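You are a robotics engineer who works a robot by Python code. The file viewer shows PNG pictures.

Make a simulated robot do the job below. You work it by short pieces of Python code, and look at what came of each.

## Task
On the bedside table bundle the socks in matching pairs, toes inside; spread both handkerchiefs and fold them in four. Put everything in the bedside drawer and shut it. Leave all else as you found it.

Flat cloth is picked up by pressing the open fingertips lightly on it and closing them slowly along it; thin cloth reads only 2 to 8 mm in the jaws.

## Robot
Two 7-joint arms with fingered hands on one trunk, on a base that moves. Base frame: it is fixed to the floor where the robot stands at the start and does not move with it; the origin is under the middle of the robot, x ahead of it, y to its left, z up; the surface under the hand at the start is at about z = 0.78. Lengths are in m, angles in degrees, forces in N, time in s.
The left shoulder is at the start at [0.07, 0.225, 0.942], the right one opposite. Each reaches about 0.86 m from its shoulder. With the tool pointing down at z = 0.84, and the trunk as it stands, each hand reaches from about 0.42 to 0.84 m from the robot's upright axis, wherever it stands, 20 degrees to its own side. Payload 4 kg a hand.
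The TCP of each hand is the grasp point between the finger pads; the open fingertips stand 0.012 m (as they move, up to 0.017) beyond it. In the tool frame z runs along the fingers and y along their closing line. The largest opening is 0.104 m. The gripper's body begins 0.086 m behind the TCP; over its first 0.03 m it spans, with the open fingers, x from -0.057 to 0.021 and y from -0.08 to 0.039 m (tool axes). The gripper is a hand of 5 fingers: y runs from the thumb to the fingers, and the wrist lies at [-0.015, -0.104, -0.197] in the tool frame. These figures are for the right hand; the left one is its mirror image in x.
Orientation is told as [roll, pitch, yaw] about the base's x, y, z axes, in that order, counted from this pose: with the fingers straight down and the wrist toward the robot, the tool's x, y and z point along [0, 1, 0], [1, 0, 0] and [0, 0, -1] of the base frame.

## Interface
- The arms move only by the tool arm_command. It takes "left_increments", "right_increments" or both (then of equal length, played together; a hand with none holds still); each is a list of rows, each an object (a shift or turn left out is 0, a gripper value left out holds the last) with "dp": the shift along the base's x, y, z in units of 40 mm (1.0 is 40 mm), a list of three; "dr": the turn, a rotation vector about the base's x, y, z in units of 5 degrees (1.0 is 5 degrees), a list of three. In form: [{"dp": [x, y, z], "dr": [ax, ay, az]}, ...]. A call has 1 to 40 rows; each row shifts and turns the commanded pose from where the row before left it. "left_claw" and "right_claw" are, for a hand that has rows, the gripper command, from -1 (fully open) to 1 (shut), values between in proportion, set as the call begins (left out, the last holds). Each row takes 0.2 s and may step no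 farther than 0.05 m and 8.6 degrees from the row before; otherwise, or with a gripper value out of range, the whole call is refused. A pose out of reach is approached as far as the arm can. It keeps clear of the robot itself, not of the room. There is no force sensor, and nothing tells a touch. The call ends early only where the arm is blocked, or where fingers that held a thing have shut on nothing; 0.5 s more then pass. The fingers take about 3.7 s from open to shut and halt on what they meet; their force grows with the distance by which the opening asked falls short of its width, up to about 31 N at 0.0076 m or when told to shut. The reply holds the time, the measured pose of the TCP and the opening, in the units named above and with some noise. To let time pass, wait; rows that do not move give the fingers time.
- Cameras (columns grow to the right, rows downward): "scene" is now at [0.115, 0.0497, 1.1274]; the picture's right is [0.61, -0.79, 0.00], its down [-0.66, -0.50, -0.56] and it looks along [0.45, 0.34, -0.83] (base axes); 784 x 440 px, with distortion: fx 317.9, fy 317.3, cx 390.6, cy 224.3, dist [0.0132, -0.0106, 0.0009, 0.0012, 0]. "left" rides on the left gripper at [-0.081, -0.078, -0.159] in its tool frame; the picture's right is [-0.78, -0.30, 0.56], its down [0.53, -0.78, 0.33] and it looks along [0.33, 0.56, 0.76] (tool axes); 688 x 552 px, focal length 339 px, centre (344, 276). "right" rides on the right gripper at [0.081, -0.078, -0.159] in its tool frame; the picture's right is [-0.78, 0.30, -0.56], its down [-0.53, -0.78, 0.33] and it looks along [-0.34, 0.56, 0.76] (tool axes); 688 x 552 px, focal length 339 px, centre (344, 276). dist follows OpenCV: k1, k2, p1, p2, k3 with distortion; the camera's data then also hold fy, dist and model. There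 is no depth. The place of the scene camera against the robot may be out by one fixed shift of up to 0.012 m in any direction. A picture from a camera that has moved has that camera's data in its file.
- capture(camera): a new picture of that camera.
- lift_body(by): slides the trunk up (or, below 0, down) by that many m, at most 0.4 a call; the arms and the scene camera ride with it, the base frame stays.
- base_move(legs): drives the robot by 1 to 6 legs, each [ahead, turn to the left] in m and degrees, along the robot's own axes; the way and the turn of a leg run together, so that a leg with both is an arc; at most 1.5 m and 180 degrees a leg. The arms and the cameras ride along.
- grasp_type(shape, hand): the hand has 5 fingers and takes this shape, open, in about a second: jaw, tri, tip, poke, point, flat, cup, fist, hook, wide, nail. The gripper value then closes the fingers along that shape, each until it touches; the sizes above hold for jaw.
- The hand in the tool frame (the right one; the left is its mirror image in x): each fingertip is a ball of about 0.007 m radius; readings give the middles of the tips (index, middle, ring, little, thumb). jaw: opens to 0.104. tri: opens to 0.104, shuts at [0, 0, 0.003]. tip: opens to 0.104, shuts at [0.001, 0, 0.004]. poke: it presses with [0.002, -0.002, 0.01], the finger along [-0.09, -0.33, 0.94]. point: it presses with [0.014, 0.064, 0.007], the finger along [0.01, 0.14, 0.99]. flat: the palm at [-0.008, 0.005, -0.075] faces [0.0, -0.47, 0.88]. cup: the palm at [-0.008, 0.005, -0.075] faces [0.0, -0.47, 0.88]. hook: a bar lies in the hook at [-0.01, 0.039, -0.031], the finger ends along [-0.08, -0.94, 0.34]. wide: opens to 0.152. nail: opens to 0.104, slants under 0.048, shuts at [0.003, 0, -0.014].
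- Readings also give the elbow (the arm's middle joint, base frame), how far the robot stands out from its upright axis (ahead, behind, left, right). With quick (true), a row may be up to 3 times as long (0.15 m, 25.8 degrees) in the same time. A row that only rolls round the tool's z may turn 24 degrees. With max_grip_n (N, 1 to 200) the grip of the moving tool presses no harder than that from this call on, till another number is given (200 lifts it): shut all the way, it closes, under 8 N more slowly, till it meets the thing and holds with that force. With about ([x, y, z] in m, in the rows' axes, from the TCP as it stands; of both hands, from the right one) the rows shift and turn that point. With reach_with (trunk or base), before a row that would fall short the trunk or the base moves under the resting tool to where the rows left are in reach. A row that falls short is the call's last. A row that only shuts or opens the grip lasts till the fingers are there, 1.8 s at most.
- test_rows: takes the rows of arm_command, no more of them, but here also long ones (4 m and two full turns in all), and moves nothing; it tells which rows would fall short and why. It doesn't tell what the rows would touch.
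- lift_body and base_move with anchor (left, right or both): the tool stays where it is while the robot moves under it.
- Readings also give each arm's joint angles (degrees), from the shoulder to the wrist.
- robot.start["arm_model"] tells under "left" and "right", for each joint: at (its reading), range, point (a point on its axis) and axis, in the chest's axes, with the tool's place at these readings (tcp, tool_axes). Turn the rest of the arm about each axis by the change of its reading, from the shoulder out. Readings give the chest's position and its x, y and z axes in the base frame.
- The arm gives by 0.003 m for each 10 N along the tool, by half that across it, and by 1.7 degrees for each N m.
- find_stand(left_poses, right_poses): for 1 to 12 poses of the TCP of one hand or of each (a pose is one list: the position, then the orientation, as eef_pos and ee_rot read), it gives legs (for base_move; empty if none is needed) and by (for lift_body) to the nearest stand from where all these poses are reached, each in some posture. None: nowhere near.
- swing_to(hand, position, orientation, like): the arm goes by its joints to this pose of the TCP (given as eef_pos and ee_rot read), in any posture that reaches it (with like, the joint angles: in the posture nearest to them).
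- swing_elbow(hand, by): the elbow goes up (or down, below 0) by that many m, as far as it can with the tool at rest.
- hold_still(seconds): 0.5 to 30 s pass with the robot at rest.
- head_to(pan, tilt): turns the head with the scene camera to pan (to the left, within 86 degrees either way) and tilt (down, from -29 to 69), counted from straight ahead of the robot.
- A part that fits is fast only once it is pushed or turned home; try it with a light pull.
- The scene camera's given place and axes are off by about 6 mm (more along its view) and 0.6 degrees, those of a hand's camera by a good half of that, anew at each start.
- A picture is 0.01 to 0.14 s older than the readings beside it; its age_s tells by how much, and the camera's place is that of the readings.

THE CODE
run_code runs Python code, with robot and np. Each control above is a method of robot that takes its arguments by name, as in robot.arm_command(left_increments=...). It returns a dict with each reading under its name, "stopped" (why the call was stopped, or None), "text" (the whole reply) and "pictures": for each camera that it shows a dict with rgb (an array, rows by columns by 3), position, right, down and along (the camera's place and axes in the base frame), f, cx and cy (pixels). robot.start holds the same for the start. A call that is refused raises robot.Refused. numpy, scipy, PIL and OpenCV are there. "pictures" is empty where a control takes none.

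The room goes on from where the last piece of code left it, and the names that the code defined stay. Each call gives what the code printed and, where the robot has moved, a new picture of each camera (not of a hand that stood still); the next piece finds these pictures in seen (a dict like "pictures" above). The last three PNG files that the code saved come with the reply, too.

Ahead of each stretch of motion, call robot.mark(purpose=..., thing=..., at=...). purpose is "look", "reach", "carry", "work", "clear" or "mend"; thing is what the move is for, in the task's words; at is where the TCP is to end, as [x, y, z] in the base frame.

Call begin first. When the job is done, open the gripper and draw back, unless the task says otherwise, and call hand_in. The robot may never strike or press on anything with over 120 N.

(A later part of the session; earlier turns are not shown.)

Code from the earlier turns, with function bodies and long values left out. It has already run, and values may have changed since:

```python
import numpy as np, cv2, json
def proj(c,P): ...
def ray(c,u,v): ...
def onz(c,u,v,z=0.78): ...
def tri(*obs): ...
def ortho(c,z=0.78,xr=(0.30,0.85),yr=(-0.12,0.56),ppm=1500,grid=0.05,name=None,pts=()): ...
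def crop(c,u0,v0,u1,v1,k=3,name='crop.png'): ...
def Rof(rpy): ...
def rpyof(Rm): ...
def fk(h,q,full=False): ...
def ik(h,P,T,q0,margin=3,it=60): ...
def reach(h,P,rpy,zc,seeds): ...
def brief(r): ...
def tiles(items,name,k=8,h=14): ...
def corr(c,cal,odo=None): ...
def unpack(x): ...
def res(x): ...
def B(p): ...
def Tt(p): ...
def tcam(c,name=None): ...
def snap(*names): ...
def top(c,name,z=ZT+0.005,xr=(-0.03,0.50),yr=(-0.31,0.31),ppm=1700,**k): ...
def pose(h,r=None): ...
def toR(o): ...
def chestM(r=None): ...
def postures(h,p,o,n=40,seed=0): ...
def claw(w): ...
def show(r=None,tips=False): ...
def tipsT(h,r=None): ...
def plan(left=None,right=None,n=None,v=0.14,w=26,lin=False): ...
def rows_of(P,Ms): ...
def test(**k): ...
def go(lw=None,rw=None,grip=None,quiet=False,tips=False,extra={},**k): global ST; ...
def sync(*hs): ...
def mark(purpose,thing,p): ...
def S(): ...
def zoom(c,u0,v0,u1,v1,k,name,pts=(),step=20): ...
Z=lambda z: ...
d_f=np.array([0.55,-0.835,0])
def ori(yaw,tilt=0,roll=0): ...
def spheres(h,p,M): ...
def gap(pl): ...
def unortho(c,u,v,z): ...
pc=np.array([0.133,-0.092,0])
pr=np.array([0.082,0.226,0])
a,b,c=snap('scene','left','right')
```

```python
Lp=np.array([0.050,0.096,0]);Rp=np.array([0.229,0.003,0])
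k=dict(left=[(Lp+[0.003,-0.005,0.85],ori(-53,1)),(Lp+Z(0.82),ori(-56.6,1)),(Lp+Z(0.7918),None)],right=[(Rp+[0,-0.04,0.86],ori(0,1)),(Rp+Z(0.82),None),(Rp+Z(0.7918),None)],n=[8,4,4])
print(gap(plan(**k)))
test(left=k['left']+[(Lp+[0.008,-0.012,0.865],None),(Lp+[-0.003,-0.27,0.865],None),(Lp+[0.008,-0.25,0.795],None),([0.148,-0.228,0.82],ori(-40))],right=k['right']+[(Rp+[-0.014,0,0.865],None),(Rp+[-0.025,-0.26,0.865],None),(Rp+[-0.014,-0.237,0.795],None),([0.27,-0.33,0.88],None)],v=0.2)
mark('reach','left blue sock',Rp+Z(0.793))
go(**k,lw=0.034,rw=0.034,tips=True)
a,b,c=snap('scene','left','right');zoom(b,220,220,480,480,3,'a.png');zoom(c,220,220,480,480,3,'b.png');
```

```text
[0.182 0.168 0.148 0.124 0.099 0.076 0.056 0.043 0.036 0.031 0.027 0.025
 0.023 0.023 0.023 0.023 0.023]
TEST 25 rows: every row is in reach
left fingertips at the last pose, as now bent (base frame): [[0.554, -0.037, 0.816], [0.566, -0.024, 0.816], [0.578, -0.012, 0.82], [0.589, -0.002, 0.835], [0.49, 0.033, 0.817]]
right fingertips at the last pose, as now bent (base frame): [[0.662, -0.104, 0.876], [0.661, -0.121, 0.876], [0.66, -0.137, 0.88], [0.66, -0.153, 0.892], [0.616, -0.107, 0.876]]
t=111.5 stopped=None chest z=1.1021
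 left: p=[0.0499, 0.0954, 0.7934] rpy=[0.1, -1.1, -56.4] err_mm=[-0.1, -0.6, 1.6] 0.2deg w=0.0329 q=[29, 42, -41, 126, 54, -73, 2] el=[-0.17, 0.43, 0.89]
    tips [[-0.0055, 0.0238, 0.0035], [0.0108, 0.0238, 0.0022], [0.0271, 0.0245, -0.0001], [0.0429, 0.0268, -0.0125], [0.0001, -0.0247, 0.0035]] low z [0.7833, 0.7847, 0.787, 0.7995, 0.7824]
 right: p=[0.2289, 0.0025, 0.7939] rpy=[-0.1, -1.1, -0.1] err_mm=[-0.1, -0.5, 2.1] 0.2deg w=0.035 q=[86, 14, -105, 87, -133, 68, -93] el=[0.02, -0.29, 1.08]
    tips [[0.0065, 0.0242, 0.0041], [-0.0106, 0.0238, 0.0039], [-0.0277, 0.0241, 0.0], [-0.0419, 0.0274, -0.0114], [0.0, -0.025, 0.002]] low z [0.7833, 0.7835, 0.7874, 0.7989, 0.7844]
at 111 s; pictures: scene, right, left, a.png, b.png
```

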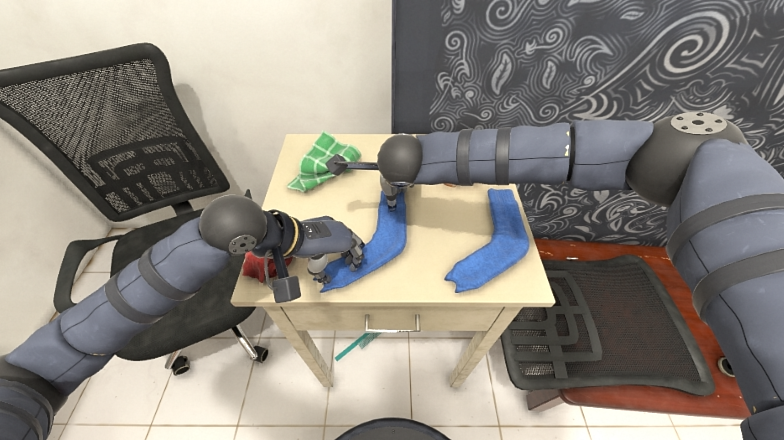

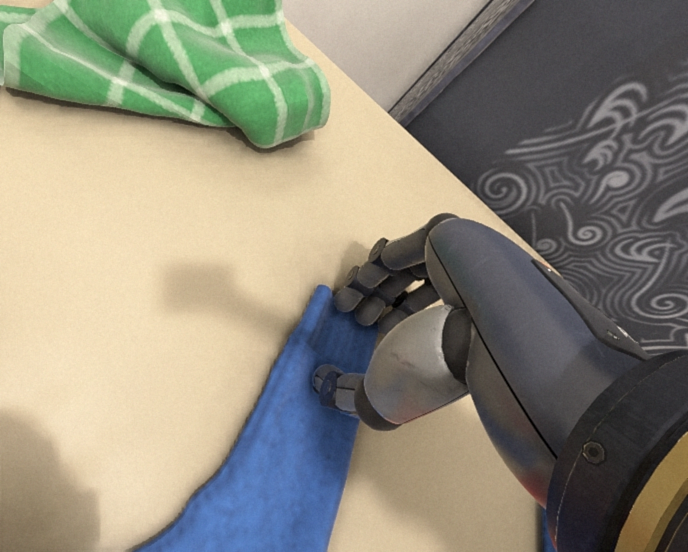

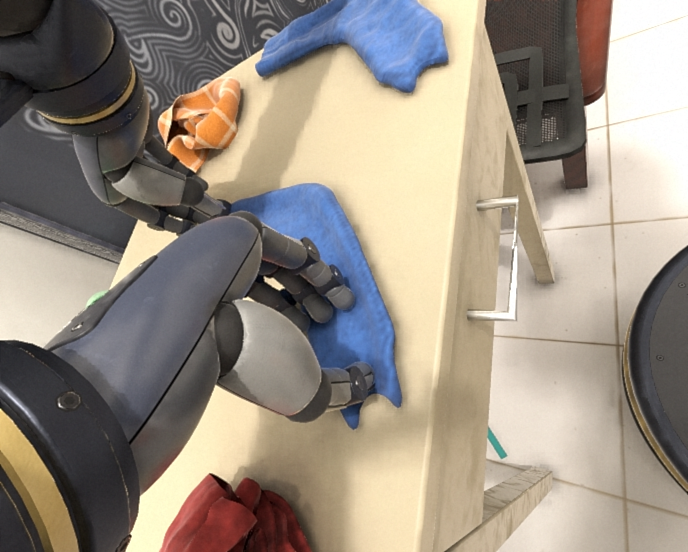

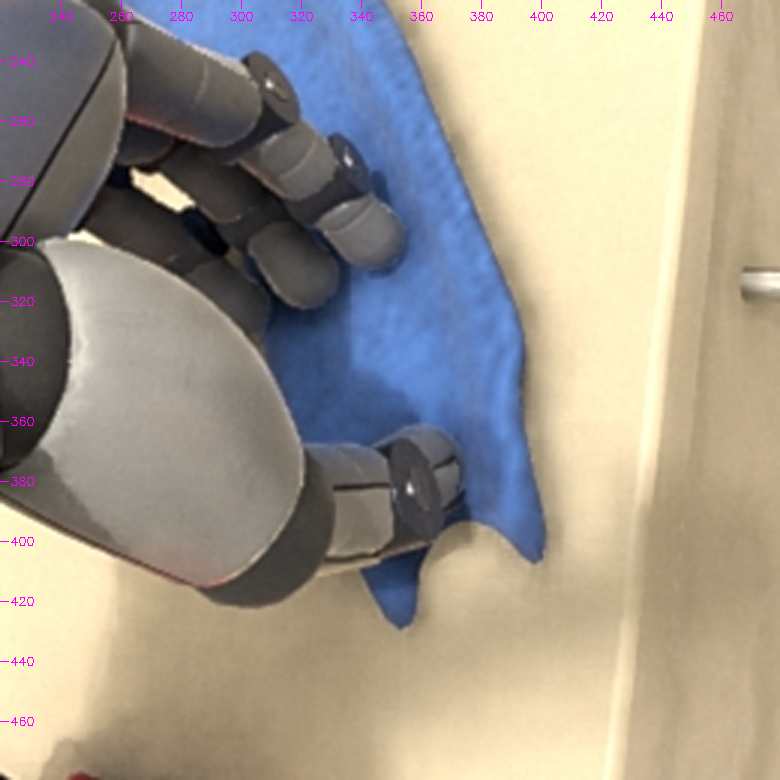

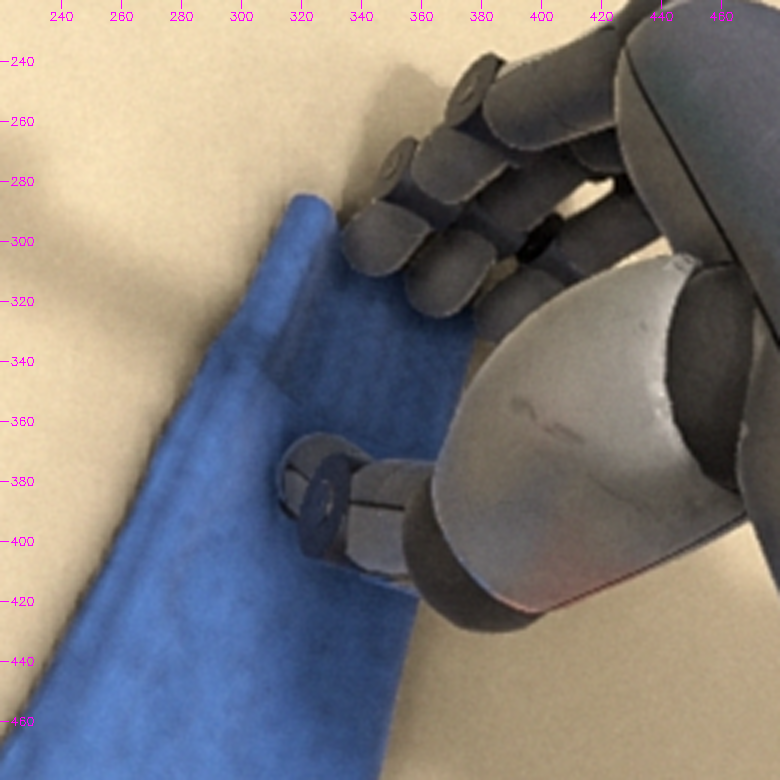

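```python
Lg=Lp+0.014*d_f; Rg=Rp+[-0.014,0,0]
go(left=[(Lg+Z(0.7925),ori(-56.6,0.5)),(None,None)],right=[(Rg+Z(0.7928),None),(None,None)],n=[6,2],lin=True,lw=0,rw=0,grip=11,tips=True)
mark('carry','left blue sock onto the other blue sock',Rg+[0,-0.2365,0.80])
go(left=[(Lg+[0,-0.004,0.83],None),(Lg+[0,-0.04,0.858],None)],right=[(Rg+[-0.002,-0.004,0.83],None),(Rg+[-0.003,-0.04,0.858],None)],n=[4,3],tips=True)
a,b,c=snap('scene','left','right');zoom(b,220,220,480,480,3,'a.png');zoom(c,220,220,480,480,3,'b.png');
```

```text
t=113.5 stopped=None chest z=1.1019
 left: p=[0.057, 0.0839, 0.7936] rpy=[0.0, -0.4, -56.4] err_mm=[-0.7, -0.4, 1.1] 0.2deg w=0.0 q=[31, 40, -43, 124, 53, -75, 2] el=[-0.15, 0.42, 0.88]
    tips [[-0.0066, 0.0036, 0.0037], [0.012, 0.0034, 0.0044], [0.0282, -0.0008, -0.0003], [0.0425, 0.0023, -0.0118], [0.0004, -0.0077, 0.0039]] low z [0.7829, 0.7822, 0.7869, 0.7984, 0.7826]
 right: p=[0.2142, 0.0031, 0.7948] rpy=[-0.1, -1.2, -0.0] err_mm=[-0.8, 0.1, 2.0] 0.2deg w=0.0 q=[86, 15, -105, 91, -134, 69, -90] el=[0.02, -0.3, 1.08]
    tips [[0.006, 0.0053, 0.0057], [-0.0112, 0.002, 0.0044], [-0.0269, 0.0001, 0.0007], [-0.0418, 0.0024, -0.0122], [-0.0002, -0.0077, 0.0038]] low z [0.7822, 0.7835, 0.7871, 0.8001, 0.7838]
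t=115.4 stopped=None chest z=1.1019
 left: p=[0.0578, 0.0432, 0.8581] rpy=[-0.1, -0.4, -56.4] err_mm=[0.1, -1.1, 0.1] 0.2deg w=0.0 q=[42, 32, -44, 126, 54, -86, 11] el=[-0.1, 0.38, 0.9]
    tips [[-0.0072, 0.0035, 0.0055], [0.012, 0.0034, 0.0044], [0.0282, -0.0008, -0.0003], [0.0428, 0.001, -0.0123], [0.0004, -0.0077, 0.0039]] low z [0.8456, 0.8467, 0.8513, 0.8633, 0.8471]
 right: p=[0.2118, -0.0382, 0.8577] rpy=[-0.1, -1.1, -0.0] err_mm=[-0.2, -1.2, -0.3] 0.1deg w=0.0 q=[93, 23, -102, 99, -128, 72, -95] el=[0.01, -0.34, 1.11]
    tips [[0.0058, 0.0038, 0.0049], [-0.0112, 0.002, 0.0044], [-0.0269, 0.0001, 0.0007], [-0.0418, 0.0024, -0.0122], [0.0001, -0.0094, 0.0038]] low z [0.8459, 0.8464, 0.85, 0.863, 0.8467]
at 116 s; pictures: scene, right, left, a.png, b.png
```

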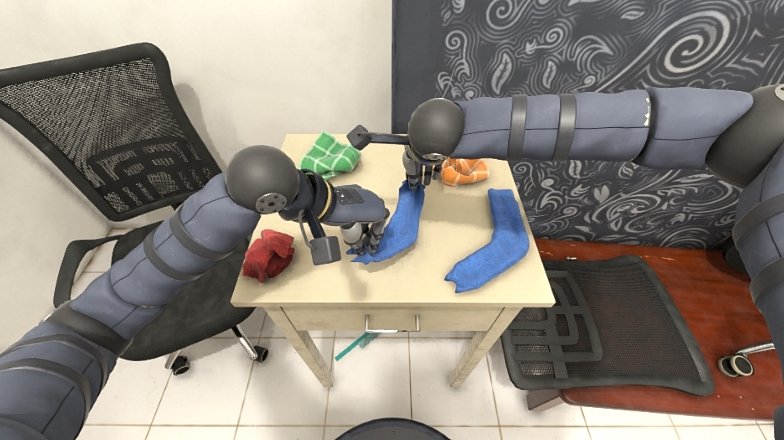

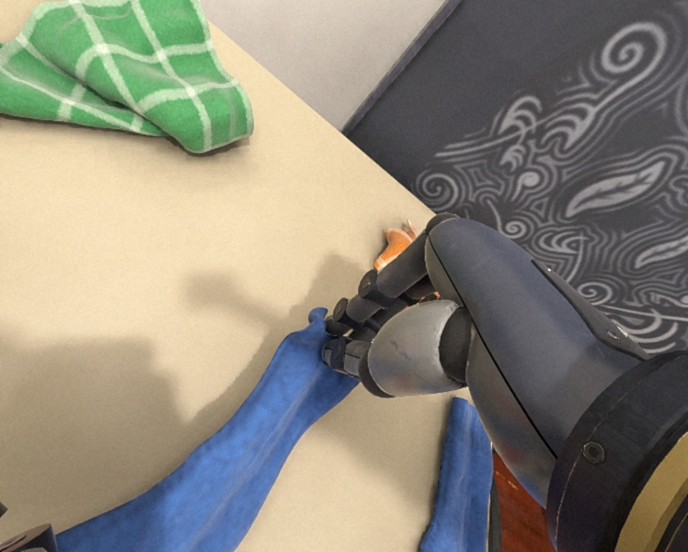

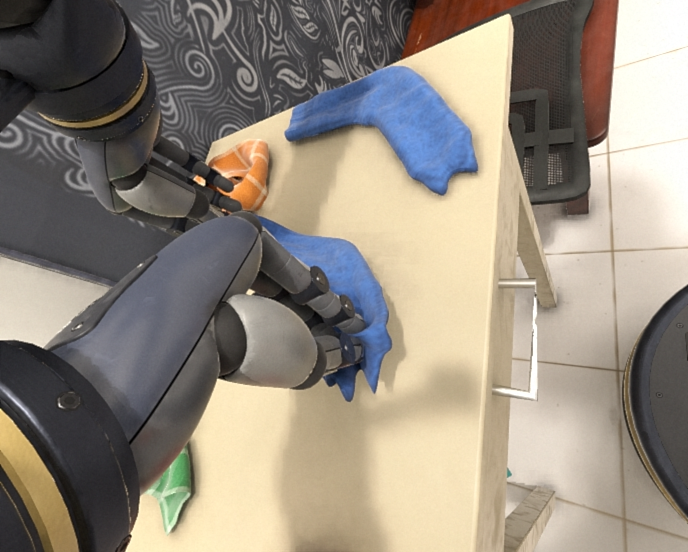

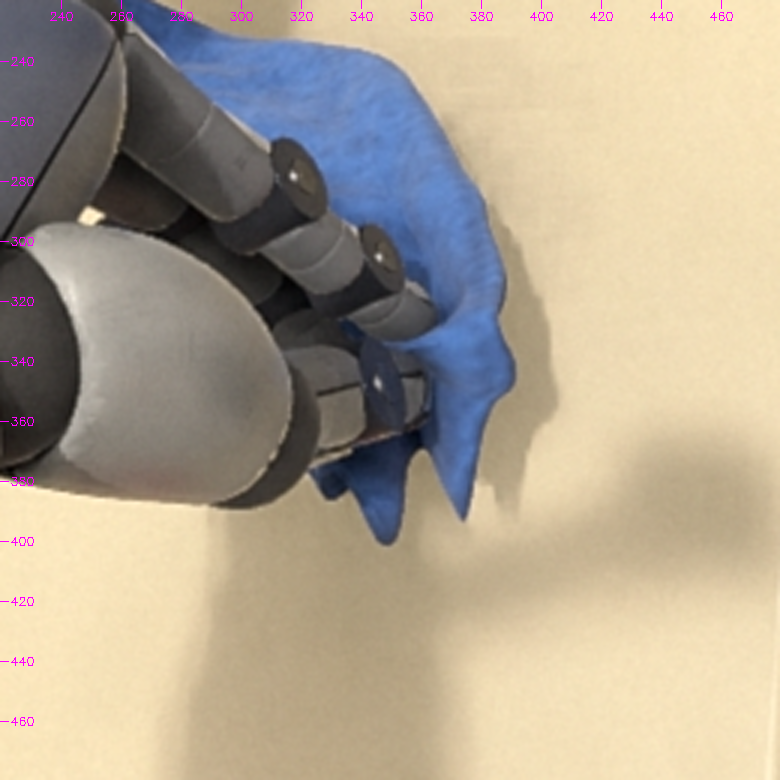

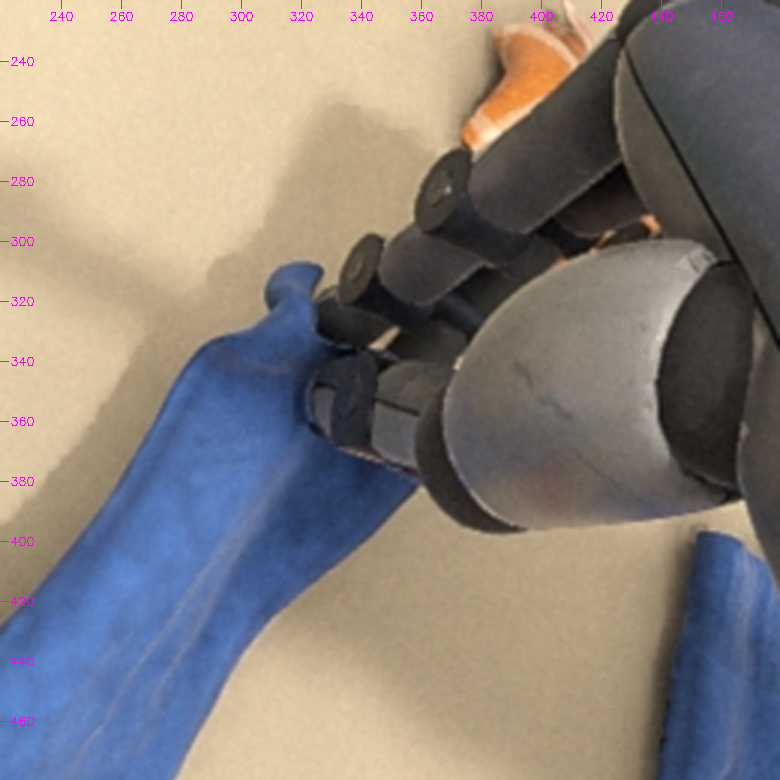

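```python
Lt=np.array([0.0525,-0.1445,0]);Rt=np.array([0.229,-0.2335,0]);ov=np.array([-0.009,-0.02,0])
go(left=[(Lt+ov+Z(0.858),None)],right=[(Rt+ov+Z(0.858),None)],n=[10])
a,b,c=snap('scene','left','right');zoom(b,200,180,480,460,3,'a.png');zoom(c,150,250,450,552,3,'b.png');zoom(a,420,150,570,310,6,'c.png');
```

```text
t=118.1 stopped=None chest z=1.0968
 left: p=[0.0436, -0.1651, 0.8578] rpy=[0.0, -0.4, -56.4] err_mm=[0.1, -0.6, -0.2] 0.2deg w=0.0 q=[51, -1, -61, 105, 36, -89, 24] el=[-0.04, 0.2, 0.9]
 right: p=[0.2195, -0.2544, 0.8578] rpy=[-0.1, -1.1, -0.0] err_mm=[-0.5, -0.9, -0.2] 0.1deg w=0.0 q=[97, 55, -107, 105, -123, 56, -117] el=[-0.1, -0.49, 1.12]
at 118 s; pictures: scene, right, left, a.png, b.png, c.png
```

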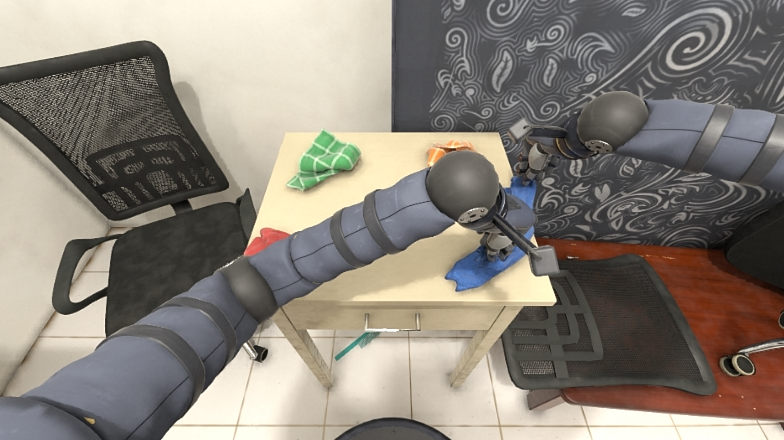

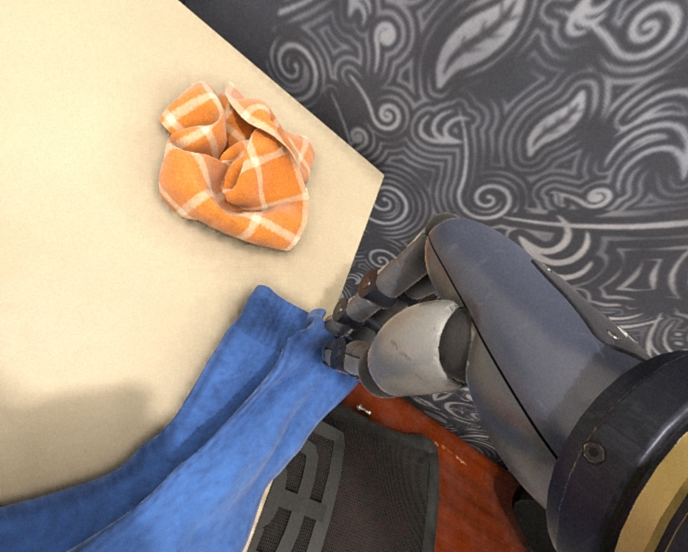

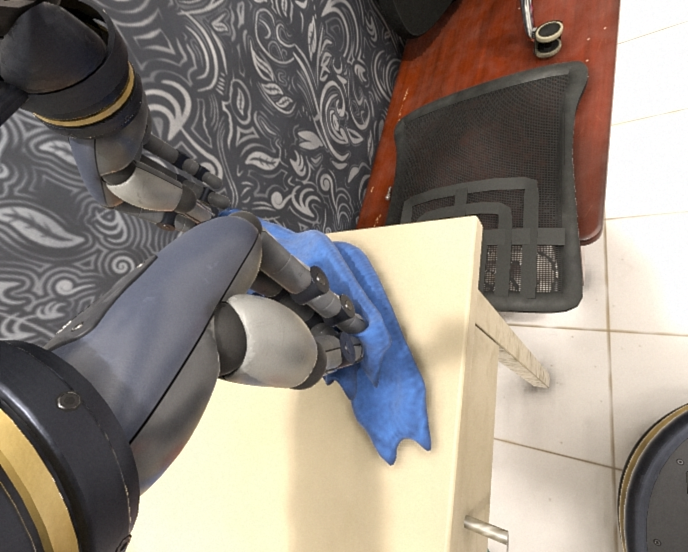

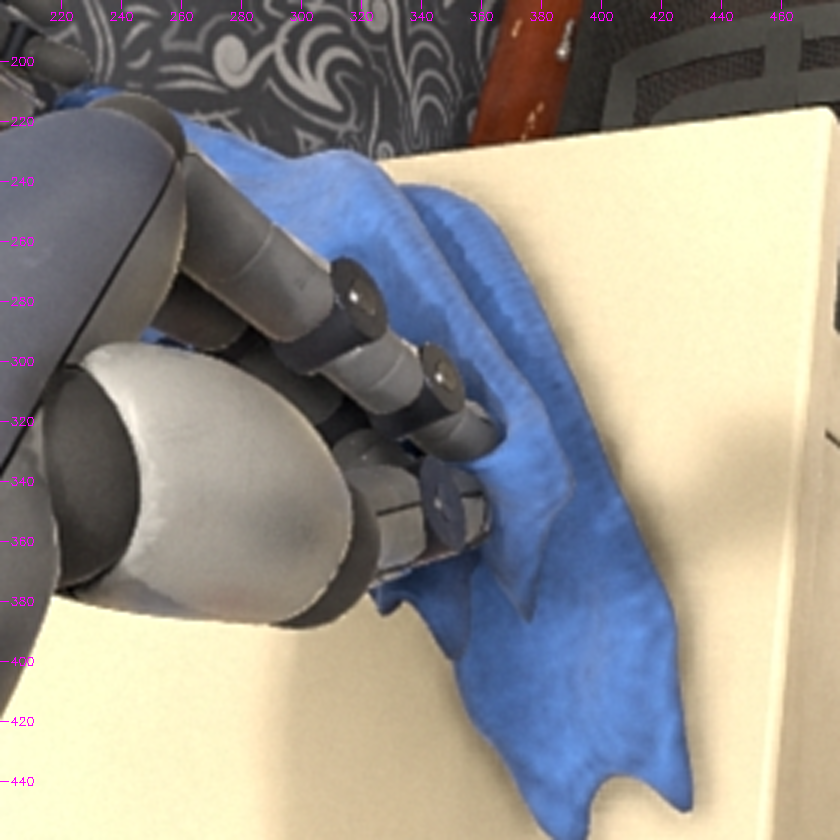

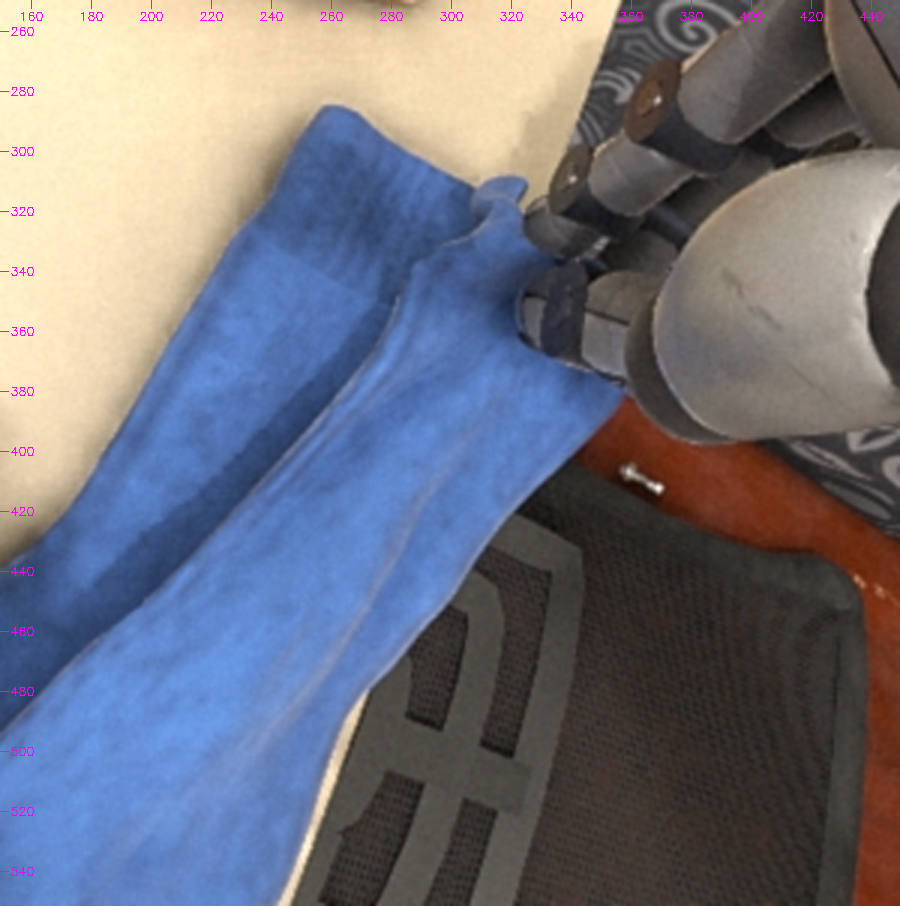

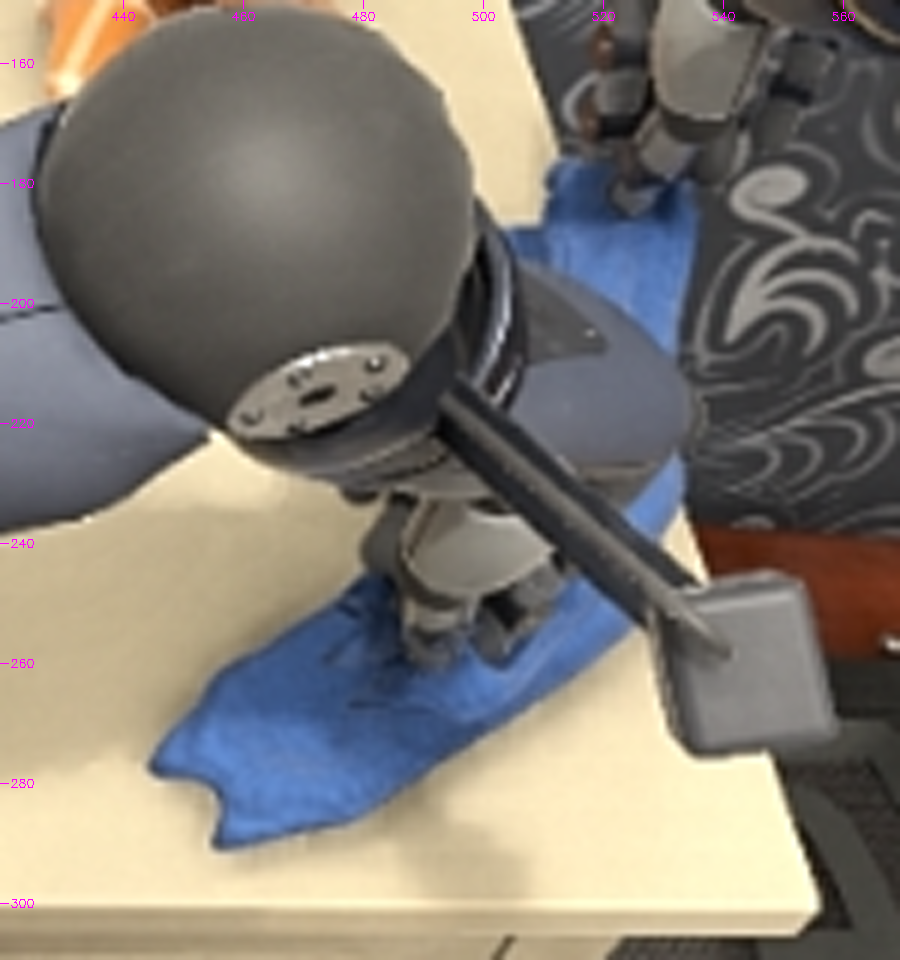

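```python
go(left=[(Lt+ov+Z(0.838),None),(Lt+ov*0.3+Z(0.815),None),(Lt+Z(0.799),None)],right=[(Rt+ov+Z(0.838),None),(Rt+ov*0.3+Z(0.815),None),(Rt+Z(0.799),None)],n=[3,3,3],tips=True)
a,b,c=snap('scene','left','right');zoom(b,200,180,480,460,3,'a.png');zoom(c,150,250,450,552,3,'b.png');zoom(a,420,150,570,310,6,'c.png');
```

```text
t=120.4 stopped=None chest z=1.0968
 left: p=[0.0522, -0.1451, 0.7993] rpy=[0.0, -0.4, -56.4] err_mm=[-0.3, -0.6, 0.3] 0.2deg w=0.0 q=[45, 4, -63, 105, 33, -81, 20] el=[-0.06, 0.23, 0.87]
    tips [[-0.0054, 0.0039, 0.0047], [0.012, 0.0034, 0.0044], [0.0282, -0.0008, -0.0003], [0.0428, 0.001, -0.0123], [0.0004, -0.0077, 0.0039]] low z [0.7876, 0.7879, 0.7926, 0.8046, 0.7883]
 right: p=[0.2288, -0.2347, 0.7987] rpy=[-0.1, -1.1, -0.0] err_mm=[-0.2, -1.2, -0.3] 0.1deg w=0.0 q=[90, 50, -108, 101, -131, 53, -110] el=[-0.08, -0.47, 1.09]
    tips [[0.0058, 0.0038, 0.0049], [-0.0112, 0.002, 0.0044], [-0.0269, 0.0001, 0.0007], [-0.0418, 0.0024, -0.0122], [0.0001, -0.0094, 0.0038]] low z [0.7869, 0.7874, 0.791, 0.804, 0.7877]
at 120 s; pictures: scene, right, left, a.png, b.png, c.png
```

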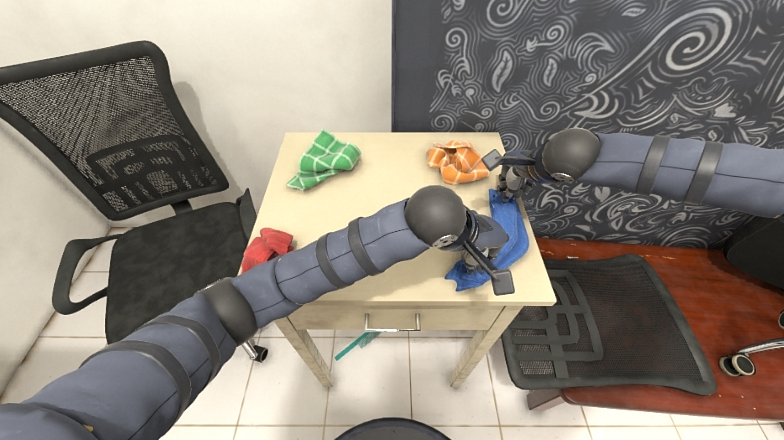

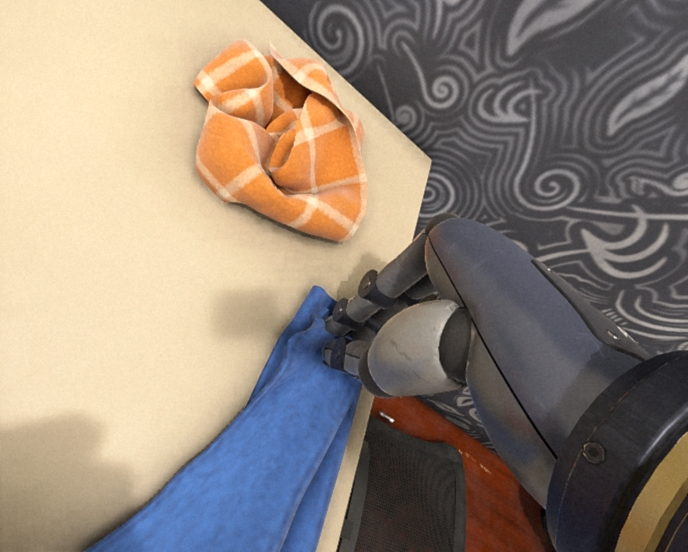

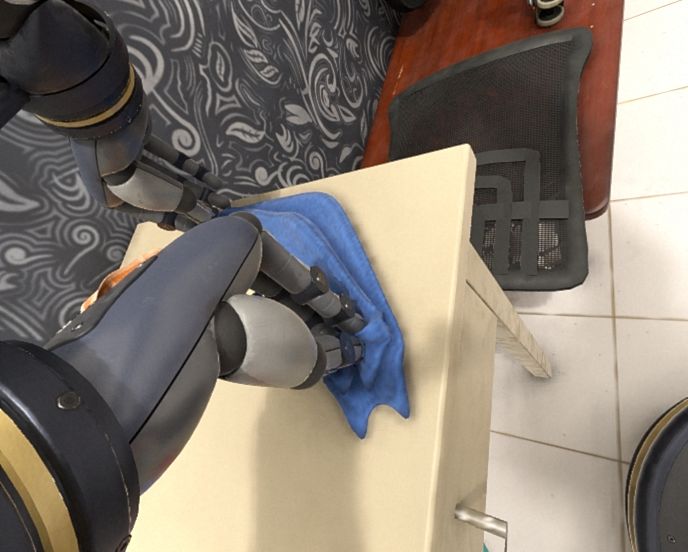

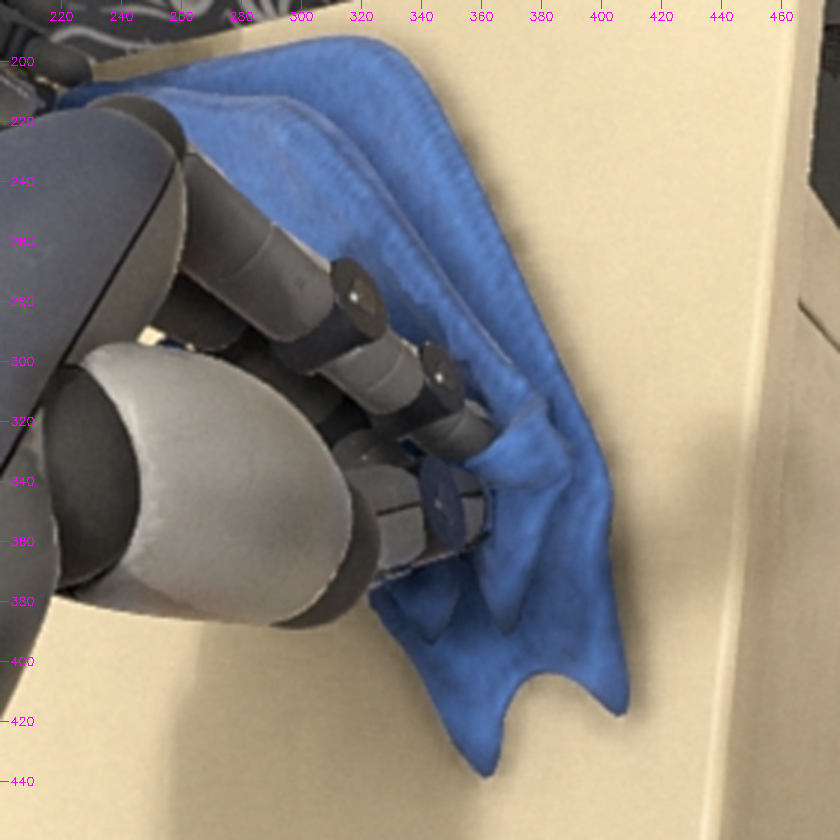

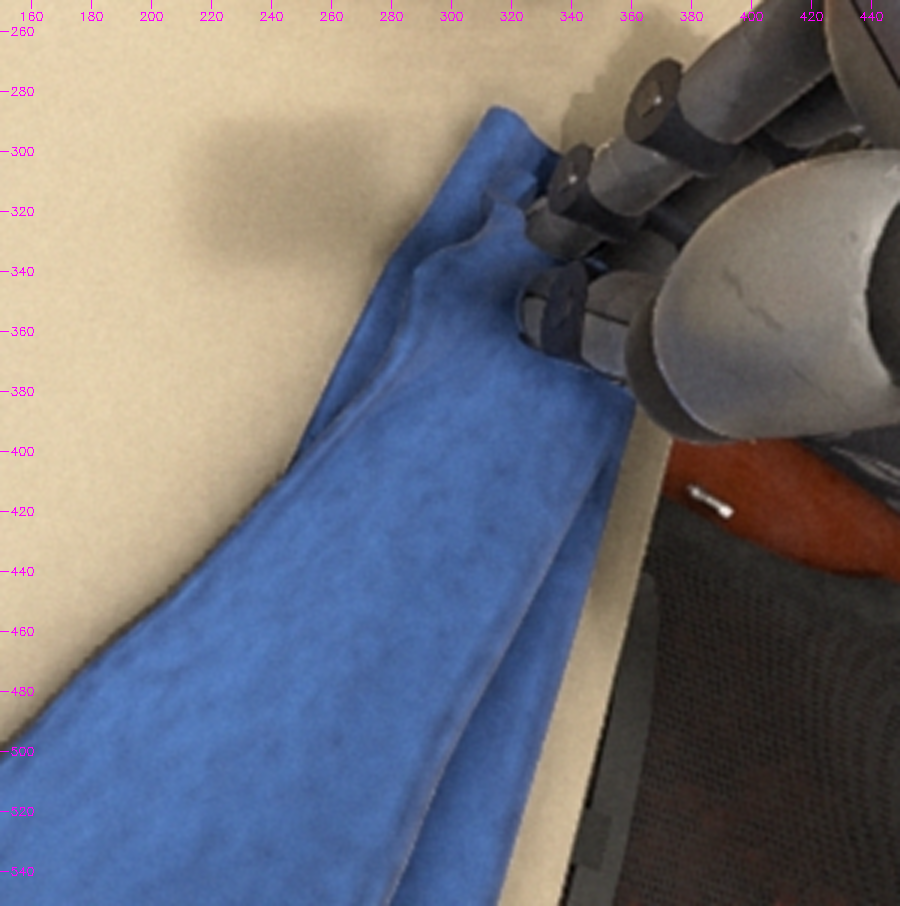

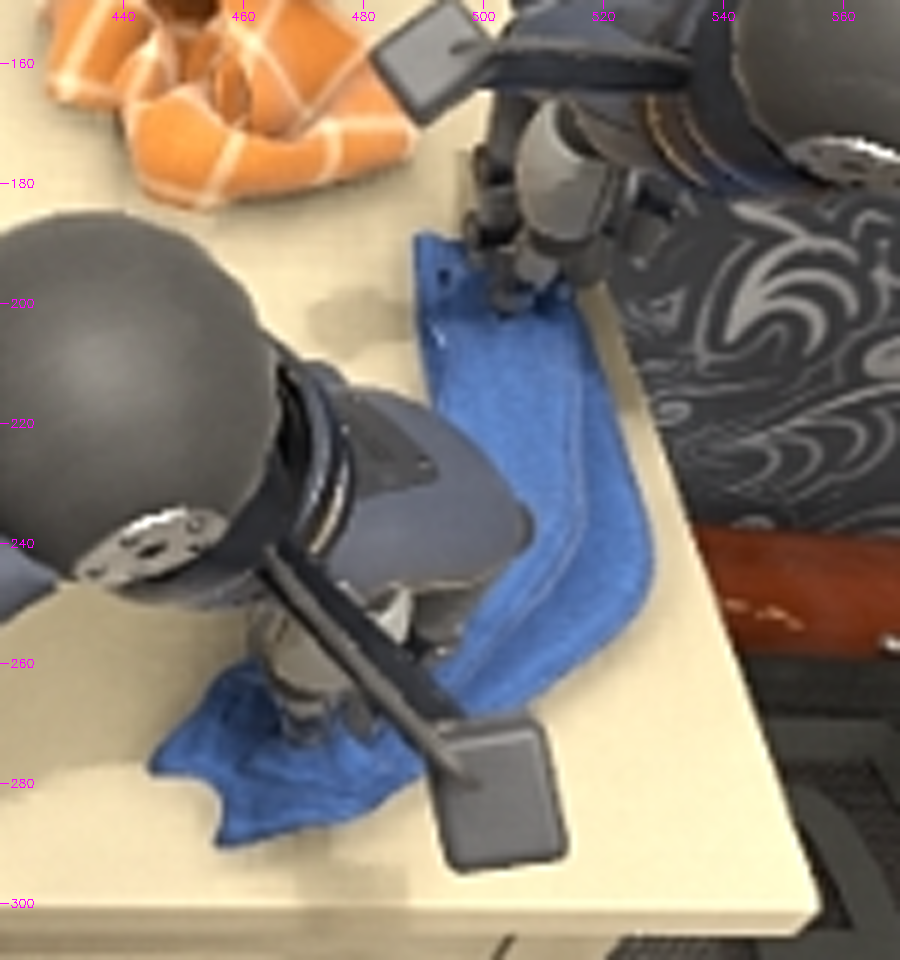

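```python
mark('clear','blue sock laid on its match',[0.26,-0.31,0.875])
go(left=[(Lt+Z(0.8005),ori(-56.6,1.5))],right=[(Rt+Z(0.8005),None)],n=6,lw=0.041,rw=0.034,grip=200,quiet=True)
go(right=[(Rt+[0.002,-0.003,0.83],None),([0.262,-0.30,0.875],ori(-8,0))],n=[3,4],tips=True)
a,b,c=snap('scene','left','right');zoom(b,220,220,480,480,3,'a.png');ortho(c,z=0.786,xr=(0.13,0.32),yr=(-0.32,-0.13),ppm=4500,grid=0.02,name='b.png');ortho(b,z=0.786,xr=(-0.02,0.17),yr=(-0.28,-0.07),ppm=4500,grid=0.02,name='c.png');
```

```text
t=123.9 stopped=None chest z=1.0973
 left: p=[0.0529, -0.1452, 0.8005] rpy=[-0.2, -1.4, -56.4] err_mm=[0.4, -0.7, 0.0] 0.3deg w=0.0403 q=[45, 5, -63, 105, 33, -80, 20] el=[-0.06, 0.23, 0.87]
    tips [[-0.0056, 0.0265, 0.0045], [0.0106, 0.0279, 0.0043], [0.0269, 0.0274, 0.0005], [0.0424, 0.0291, -0.0119], [0.0007, -0.0288, 0.0022]] low z [0.7897, 0.7898, 0.7936, 0.806, 0.7906]
 right: p=[0.2616, -0.3013, 0.8746] rpy=[0.2, -0.1, -8.2] err_mm=[-0.4, -1.3, -0.4] 0.3deg w=0.0343 q=[98, 53, -106, 94, -117, 58, -120] el=[-0.09, -0.48, 1.12]
    tips [[0.006, 0.0237, 0.0046], [-0.0115, 0.0234, 0.0045], [-0.0265, 0.0255, 0.0002], [-0.0423, 0.0261, -0.012], [0.0005, -0.0256, 0.0032]] low z [0.8631, 0.8631, 0.8674, 0.8795, 0.8644]
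at 124 s; pictures: scene, right, left, a.png, b.png, c.png
```

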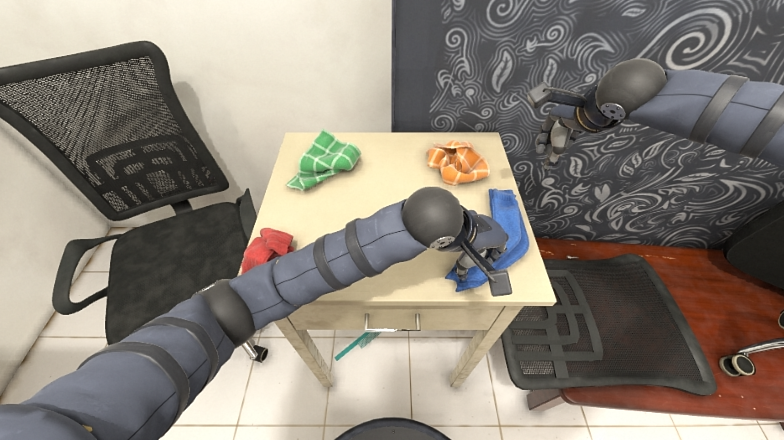

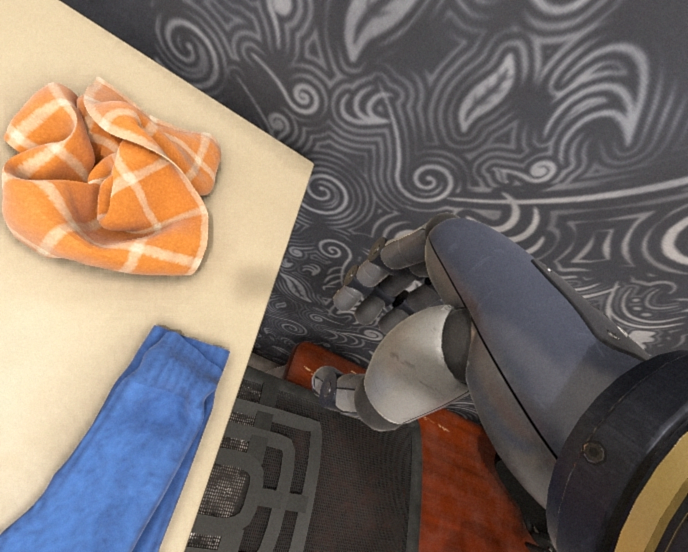

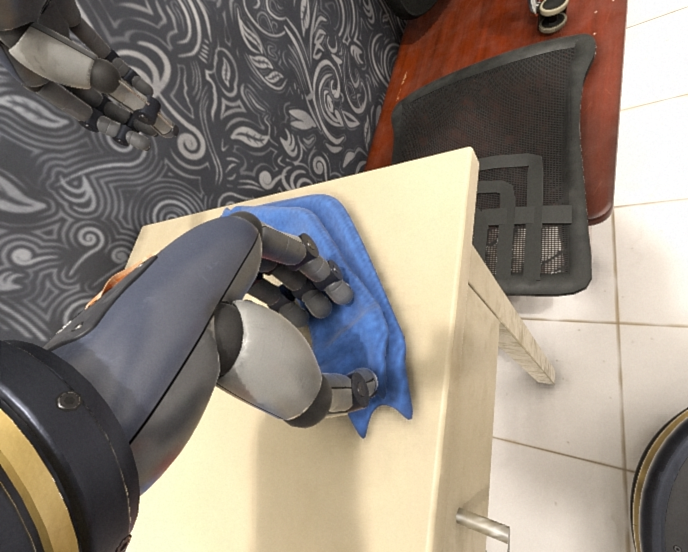

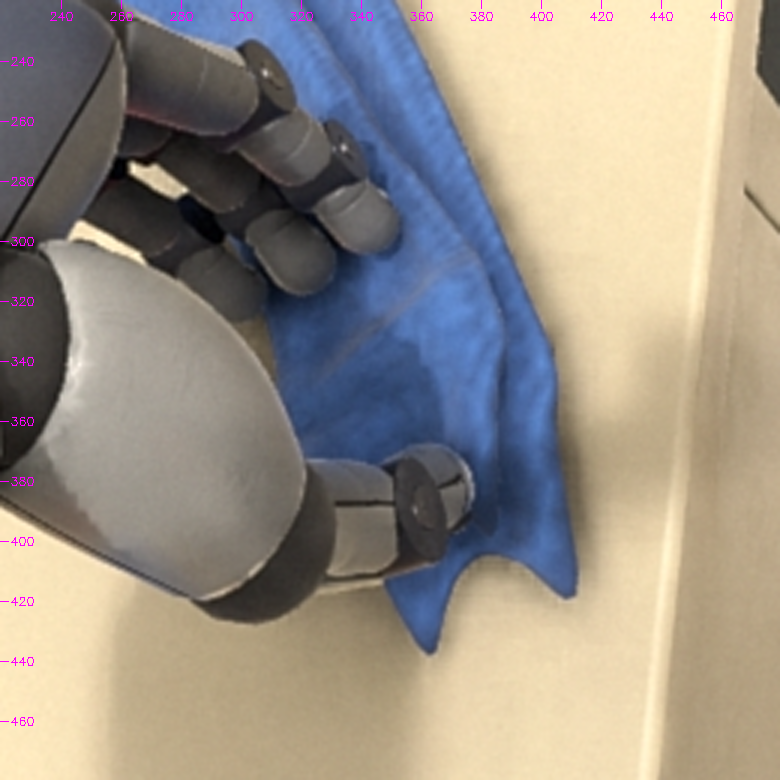

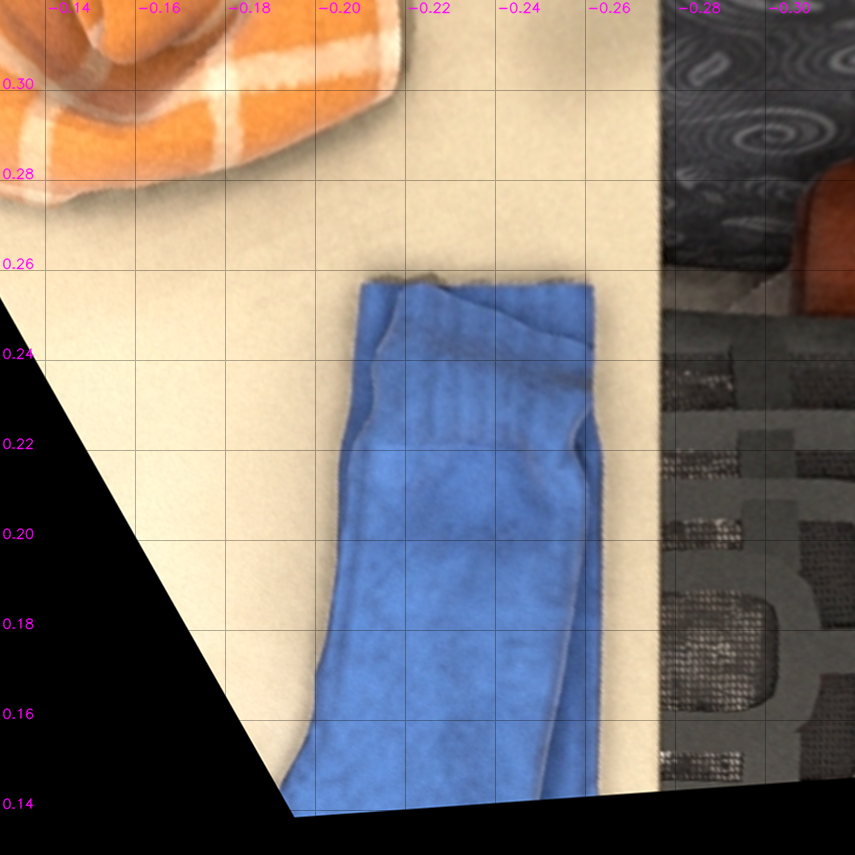

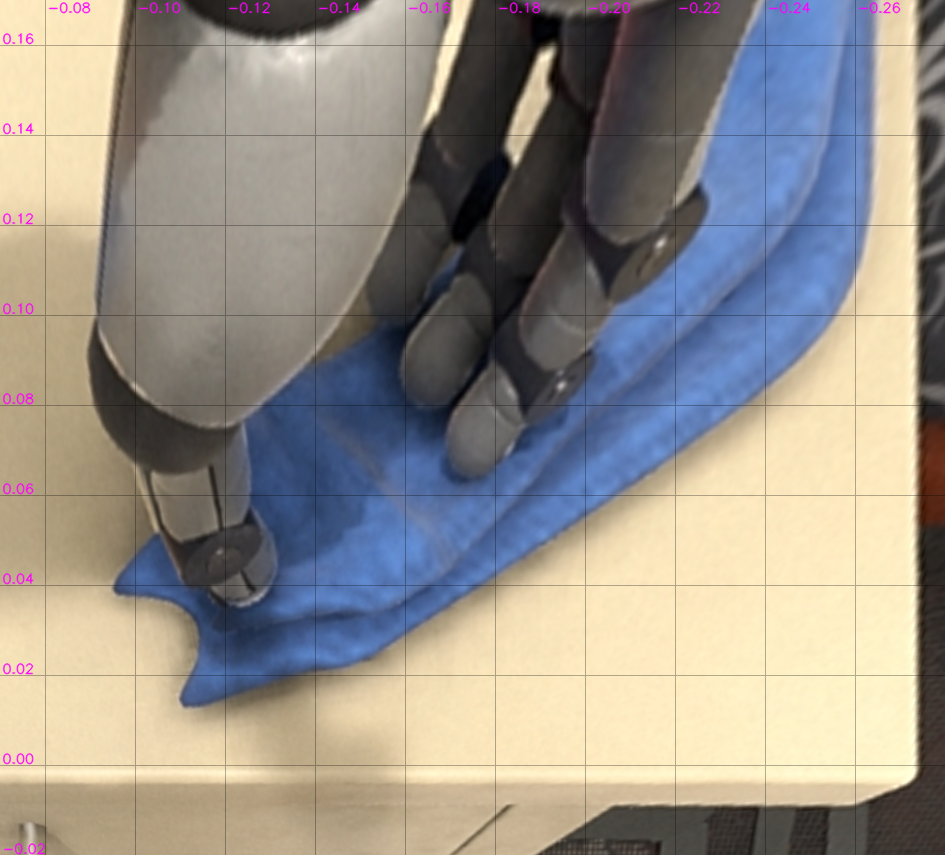

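```python
mark('work','fold the blue toes in',[0.145,-0.222,0.81])
p0=np.array([0.053,-0.1455,0])
go(left=[(p0+Z(0.7928),ori(-56.6,3.5))],n=3,tips=True)
```

```text
t=124.9 stopped=None chest z=1.0974
 left: p=[0.0529, -0.1462, 0.7952] rpy=[-0.1, -3.6, -56.4] err_mm=[-0.1, -0.7, 2.4] 0.2deg w=0.0403 q=[43, 6, -63, 106, 31, -78, 20] el=[-0.07, 0.24, 0.86]
    tips [[-0.0056, 0.0265, 0.0045], [0.0106, 0.0279, 0.0043], [0.0269, 0.0274, 0.0005], [0.0424, 0.0291, -0.0119], [0.0007, -0.0288, 0.0022]] low z [0.7854, 0.7856, 0.7894, 0.8018, 0.7842]
 right: p=[0.261, -0.3005, 0.8747] rpy=[0.1, -0.1, -8.1] err_mm=[-1.0, -0.5, -0.3] 0.2deg w=0.0343 q=[98, 53, -106, 94, -118, 58, -120] el=[-0.09, -0.48, 1.12]
    tips [[0.006, 0.0237, 0.0046], [-0.0115, 0.0234, 0.0045], [-0.0265, 0.0255, 0.0002], [-0.0423, 0.0261, -0.012], [0.0005, -0.0256, 0.0032]] low z [0.8632, 0.8632, 0.8675, 0.8797, 0.8645]
at 125 s; pictures: scene, left
```

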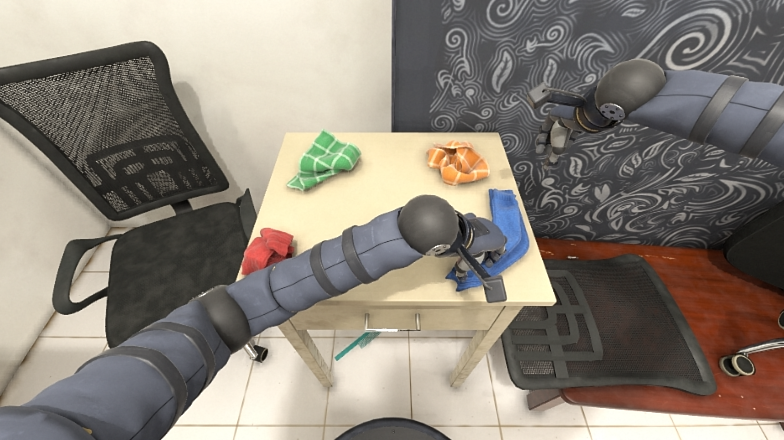

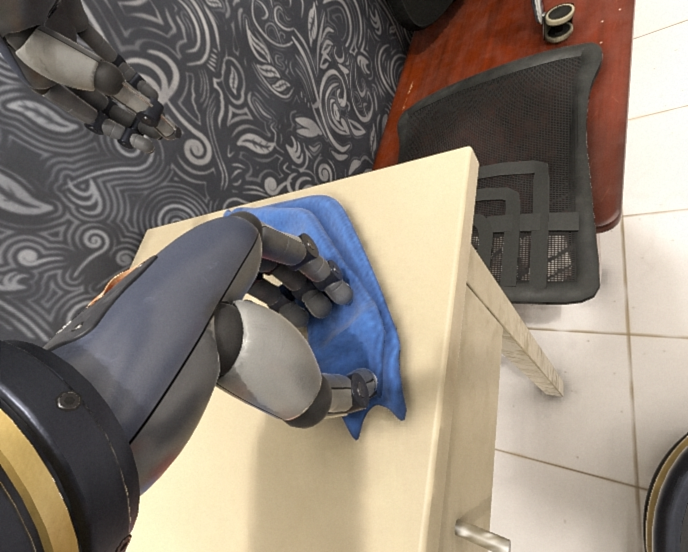

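```python
go(left=[(p0+0.011*d_f+Z(0.7935),ori(-56.6,7.5)),(None,None)],n=[7,2],lin=True,lw=0,grip=15,tips=True)
b=snap('left');zoom(b,220,220,480,480,3,'a.png');
go(left=[(p0+0.016*d_f+Z(0.818),ori(-56,5)),(p0+0.036*d_f+Z(0.838),ori(-53,2))],n=[4,3],tips=True)
b=snap('left');zoom(b,220,220,480,480,3,'b.png');
```

```text
t=127.1 stopped=None chest z=1.0973
 left: p=[0.0589, -0.1562, 0.796] rpy=[-0.1, -7.6, -56.5] err_mm=[-0.1, -1.5, 2.5] 0.2deg w=0.0 q=[42, 6, -63, 106, 29, -73, 20] el=[-0.07, 0.24, 0.86]
    tips [[-0.0038, 0.0011, 0.0043], [0.0111, 0.0032, 0.0039], [0.0266, -0.0005, -0.0009], [0.0418, 0.0016, -0.0119], [0.0019, -0.013, 0.003]] low z [0.7849, 0.7855, 0.7898, 0.8009, 0.7843]
 right: p=[0.261, -0.3007, 0.8747] rpy=[0.1, -0.1, -8.1] err_mm=[-1.0, -0.7, -0.3] 0.2deg w=0.0343 q=[98, 53, -106, 94, -118, 58, -120] el=[-0.09, -0.48, 1.12]
    tips [[0.006, 0.0237, 0.0046], [-0.0115, 0.0234, 0.0045], [-0.0265, 0.0255, 0.0002], [-0.0423, 0.0261, -0.012], [0.0005, -0.0256, 0.0032]] low z [0.8632, 0.8632, 0.8675, 0.8797, 0.8645]
t=129.1 stopped=None chest z=1.0968
 left: p=[0.0726, -0.1767, 0.8384] rpy=[-0.0, -2.3, -53.1] err_mm=[-0.2, -1.2, 0.4] 0.3deg w=0.0 q=[51, -1, -63, 100, 33, -83, 25] el=[-0.04, 0.2, 0.9]
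    tips [[-0.0028, 0.0021, 0.0043], [0.0111, 0.0032, 0.0039], [0.0266, -0.0005, -0.0009], [0.0418, 0.0016, -0.0119], [0.0019, -0.013, 0.003]] low z [0.8272, 0.8276, 0.8323, 0.8434, 0.8279]
 right: p=[0.2614, -0.3005, 0.8744] rpy=[0.1, -0.1, -8.1] err_mm=[-0.6, -0.5, -0.6] 0.2deg w=0.0343 q=[98, 53, -106, 94, -117, 58, -120] el=[-0.09, -0.48, 1.12]
    tips [[0.006, 0.0237, 0.0046], [-0.0115, 0.0234, 0.0045], [-0.0265, 0.0255, 0.0002], [-0.0423, 0.0261, -0.012], [0.0005, -0.0256, 0.0032]] low z [0.8629, 0.8629, 0.8672, 0.8794, 0.8642]
at 129 s; pictures: scene, left, a.png, b.png
```

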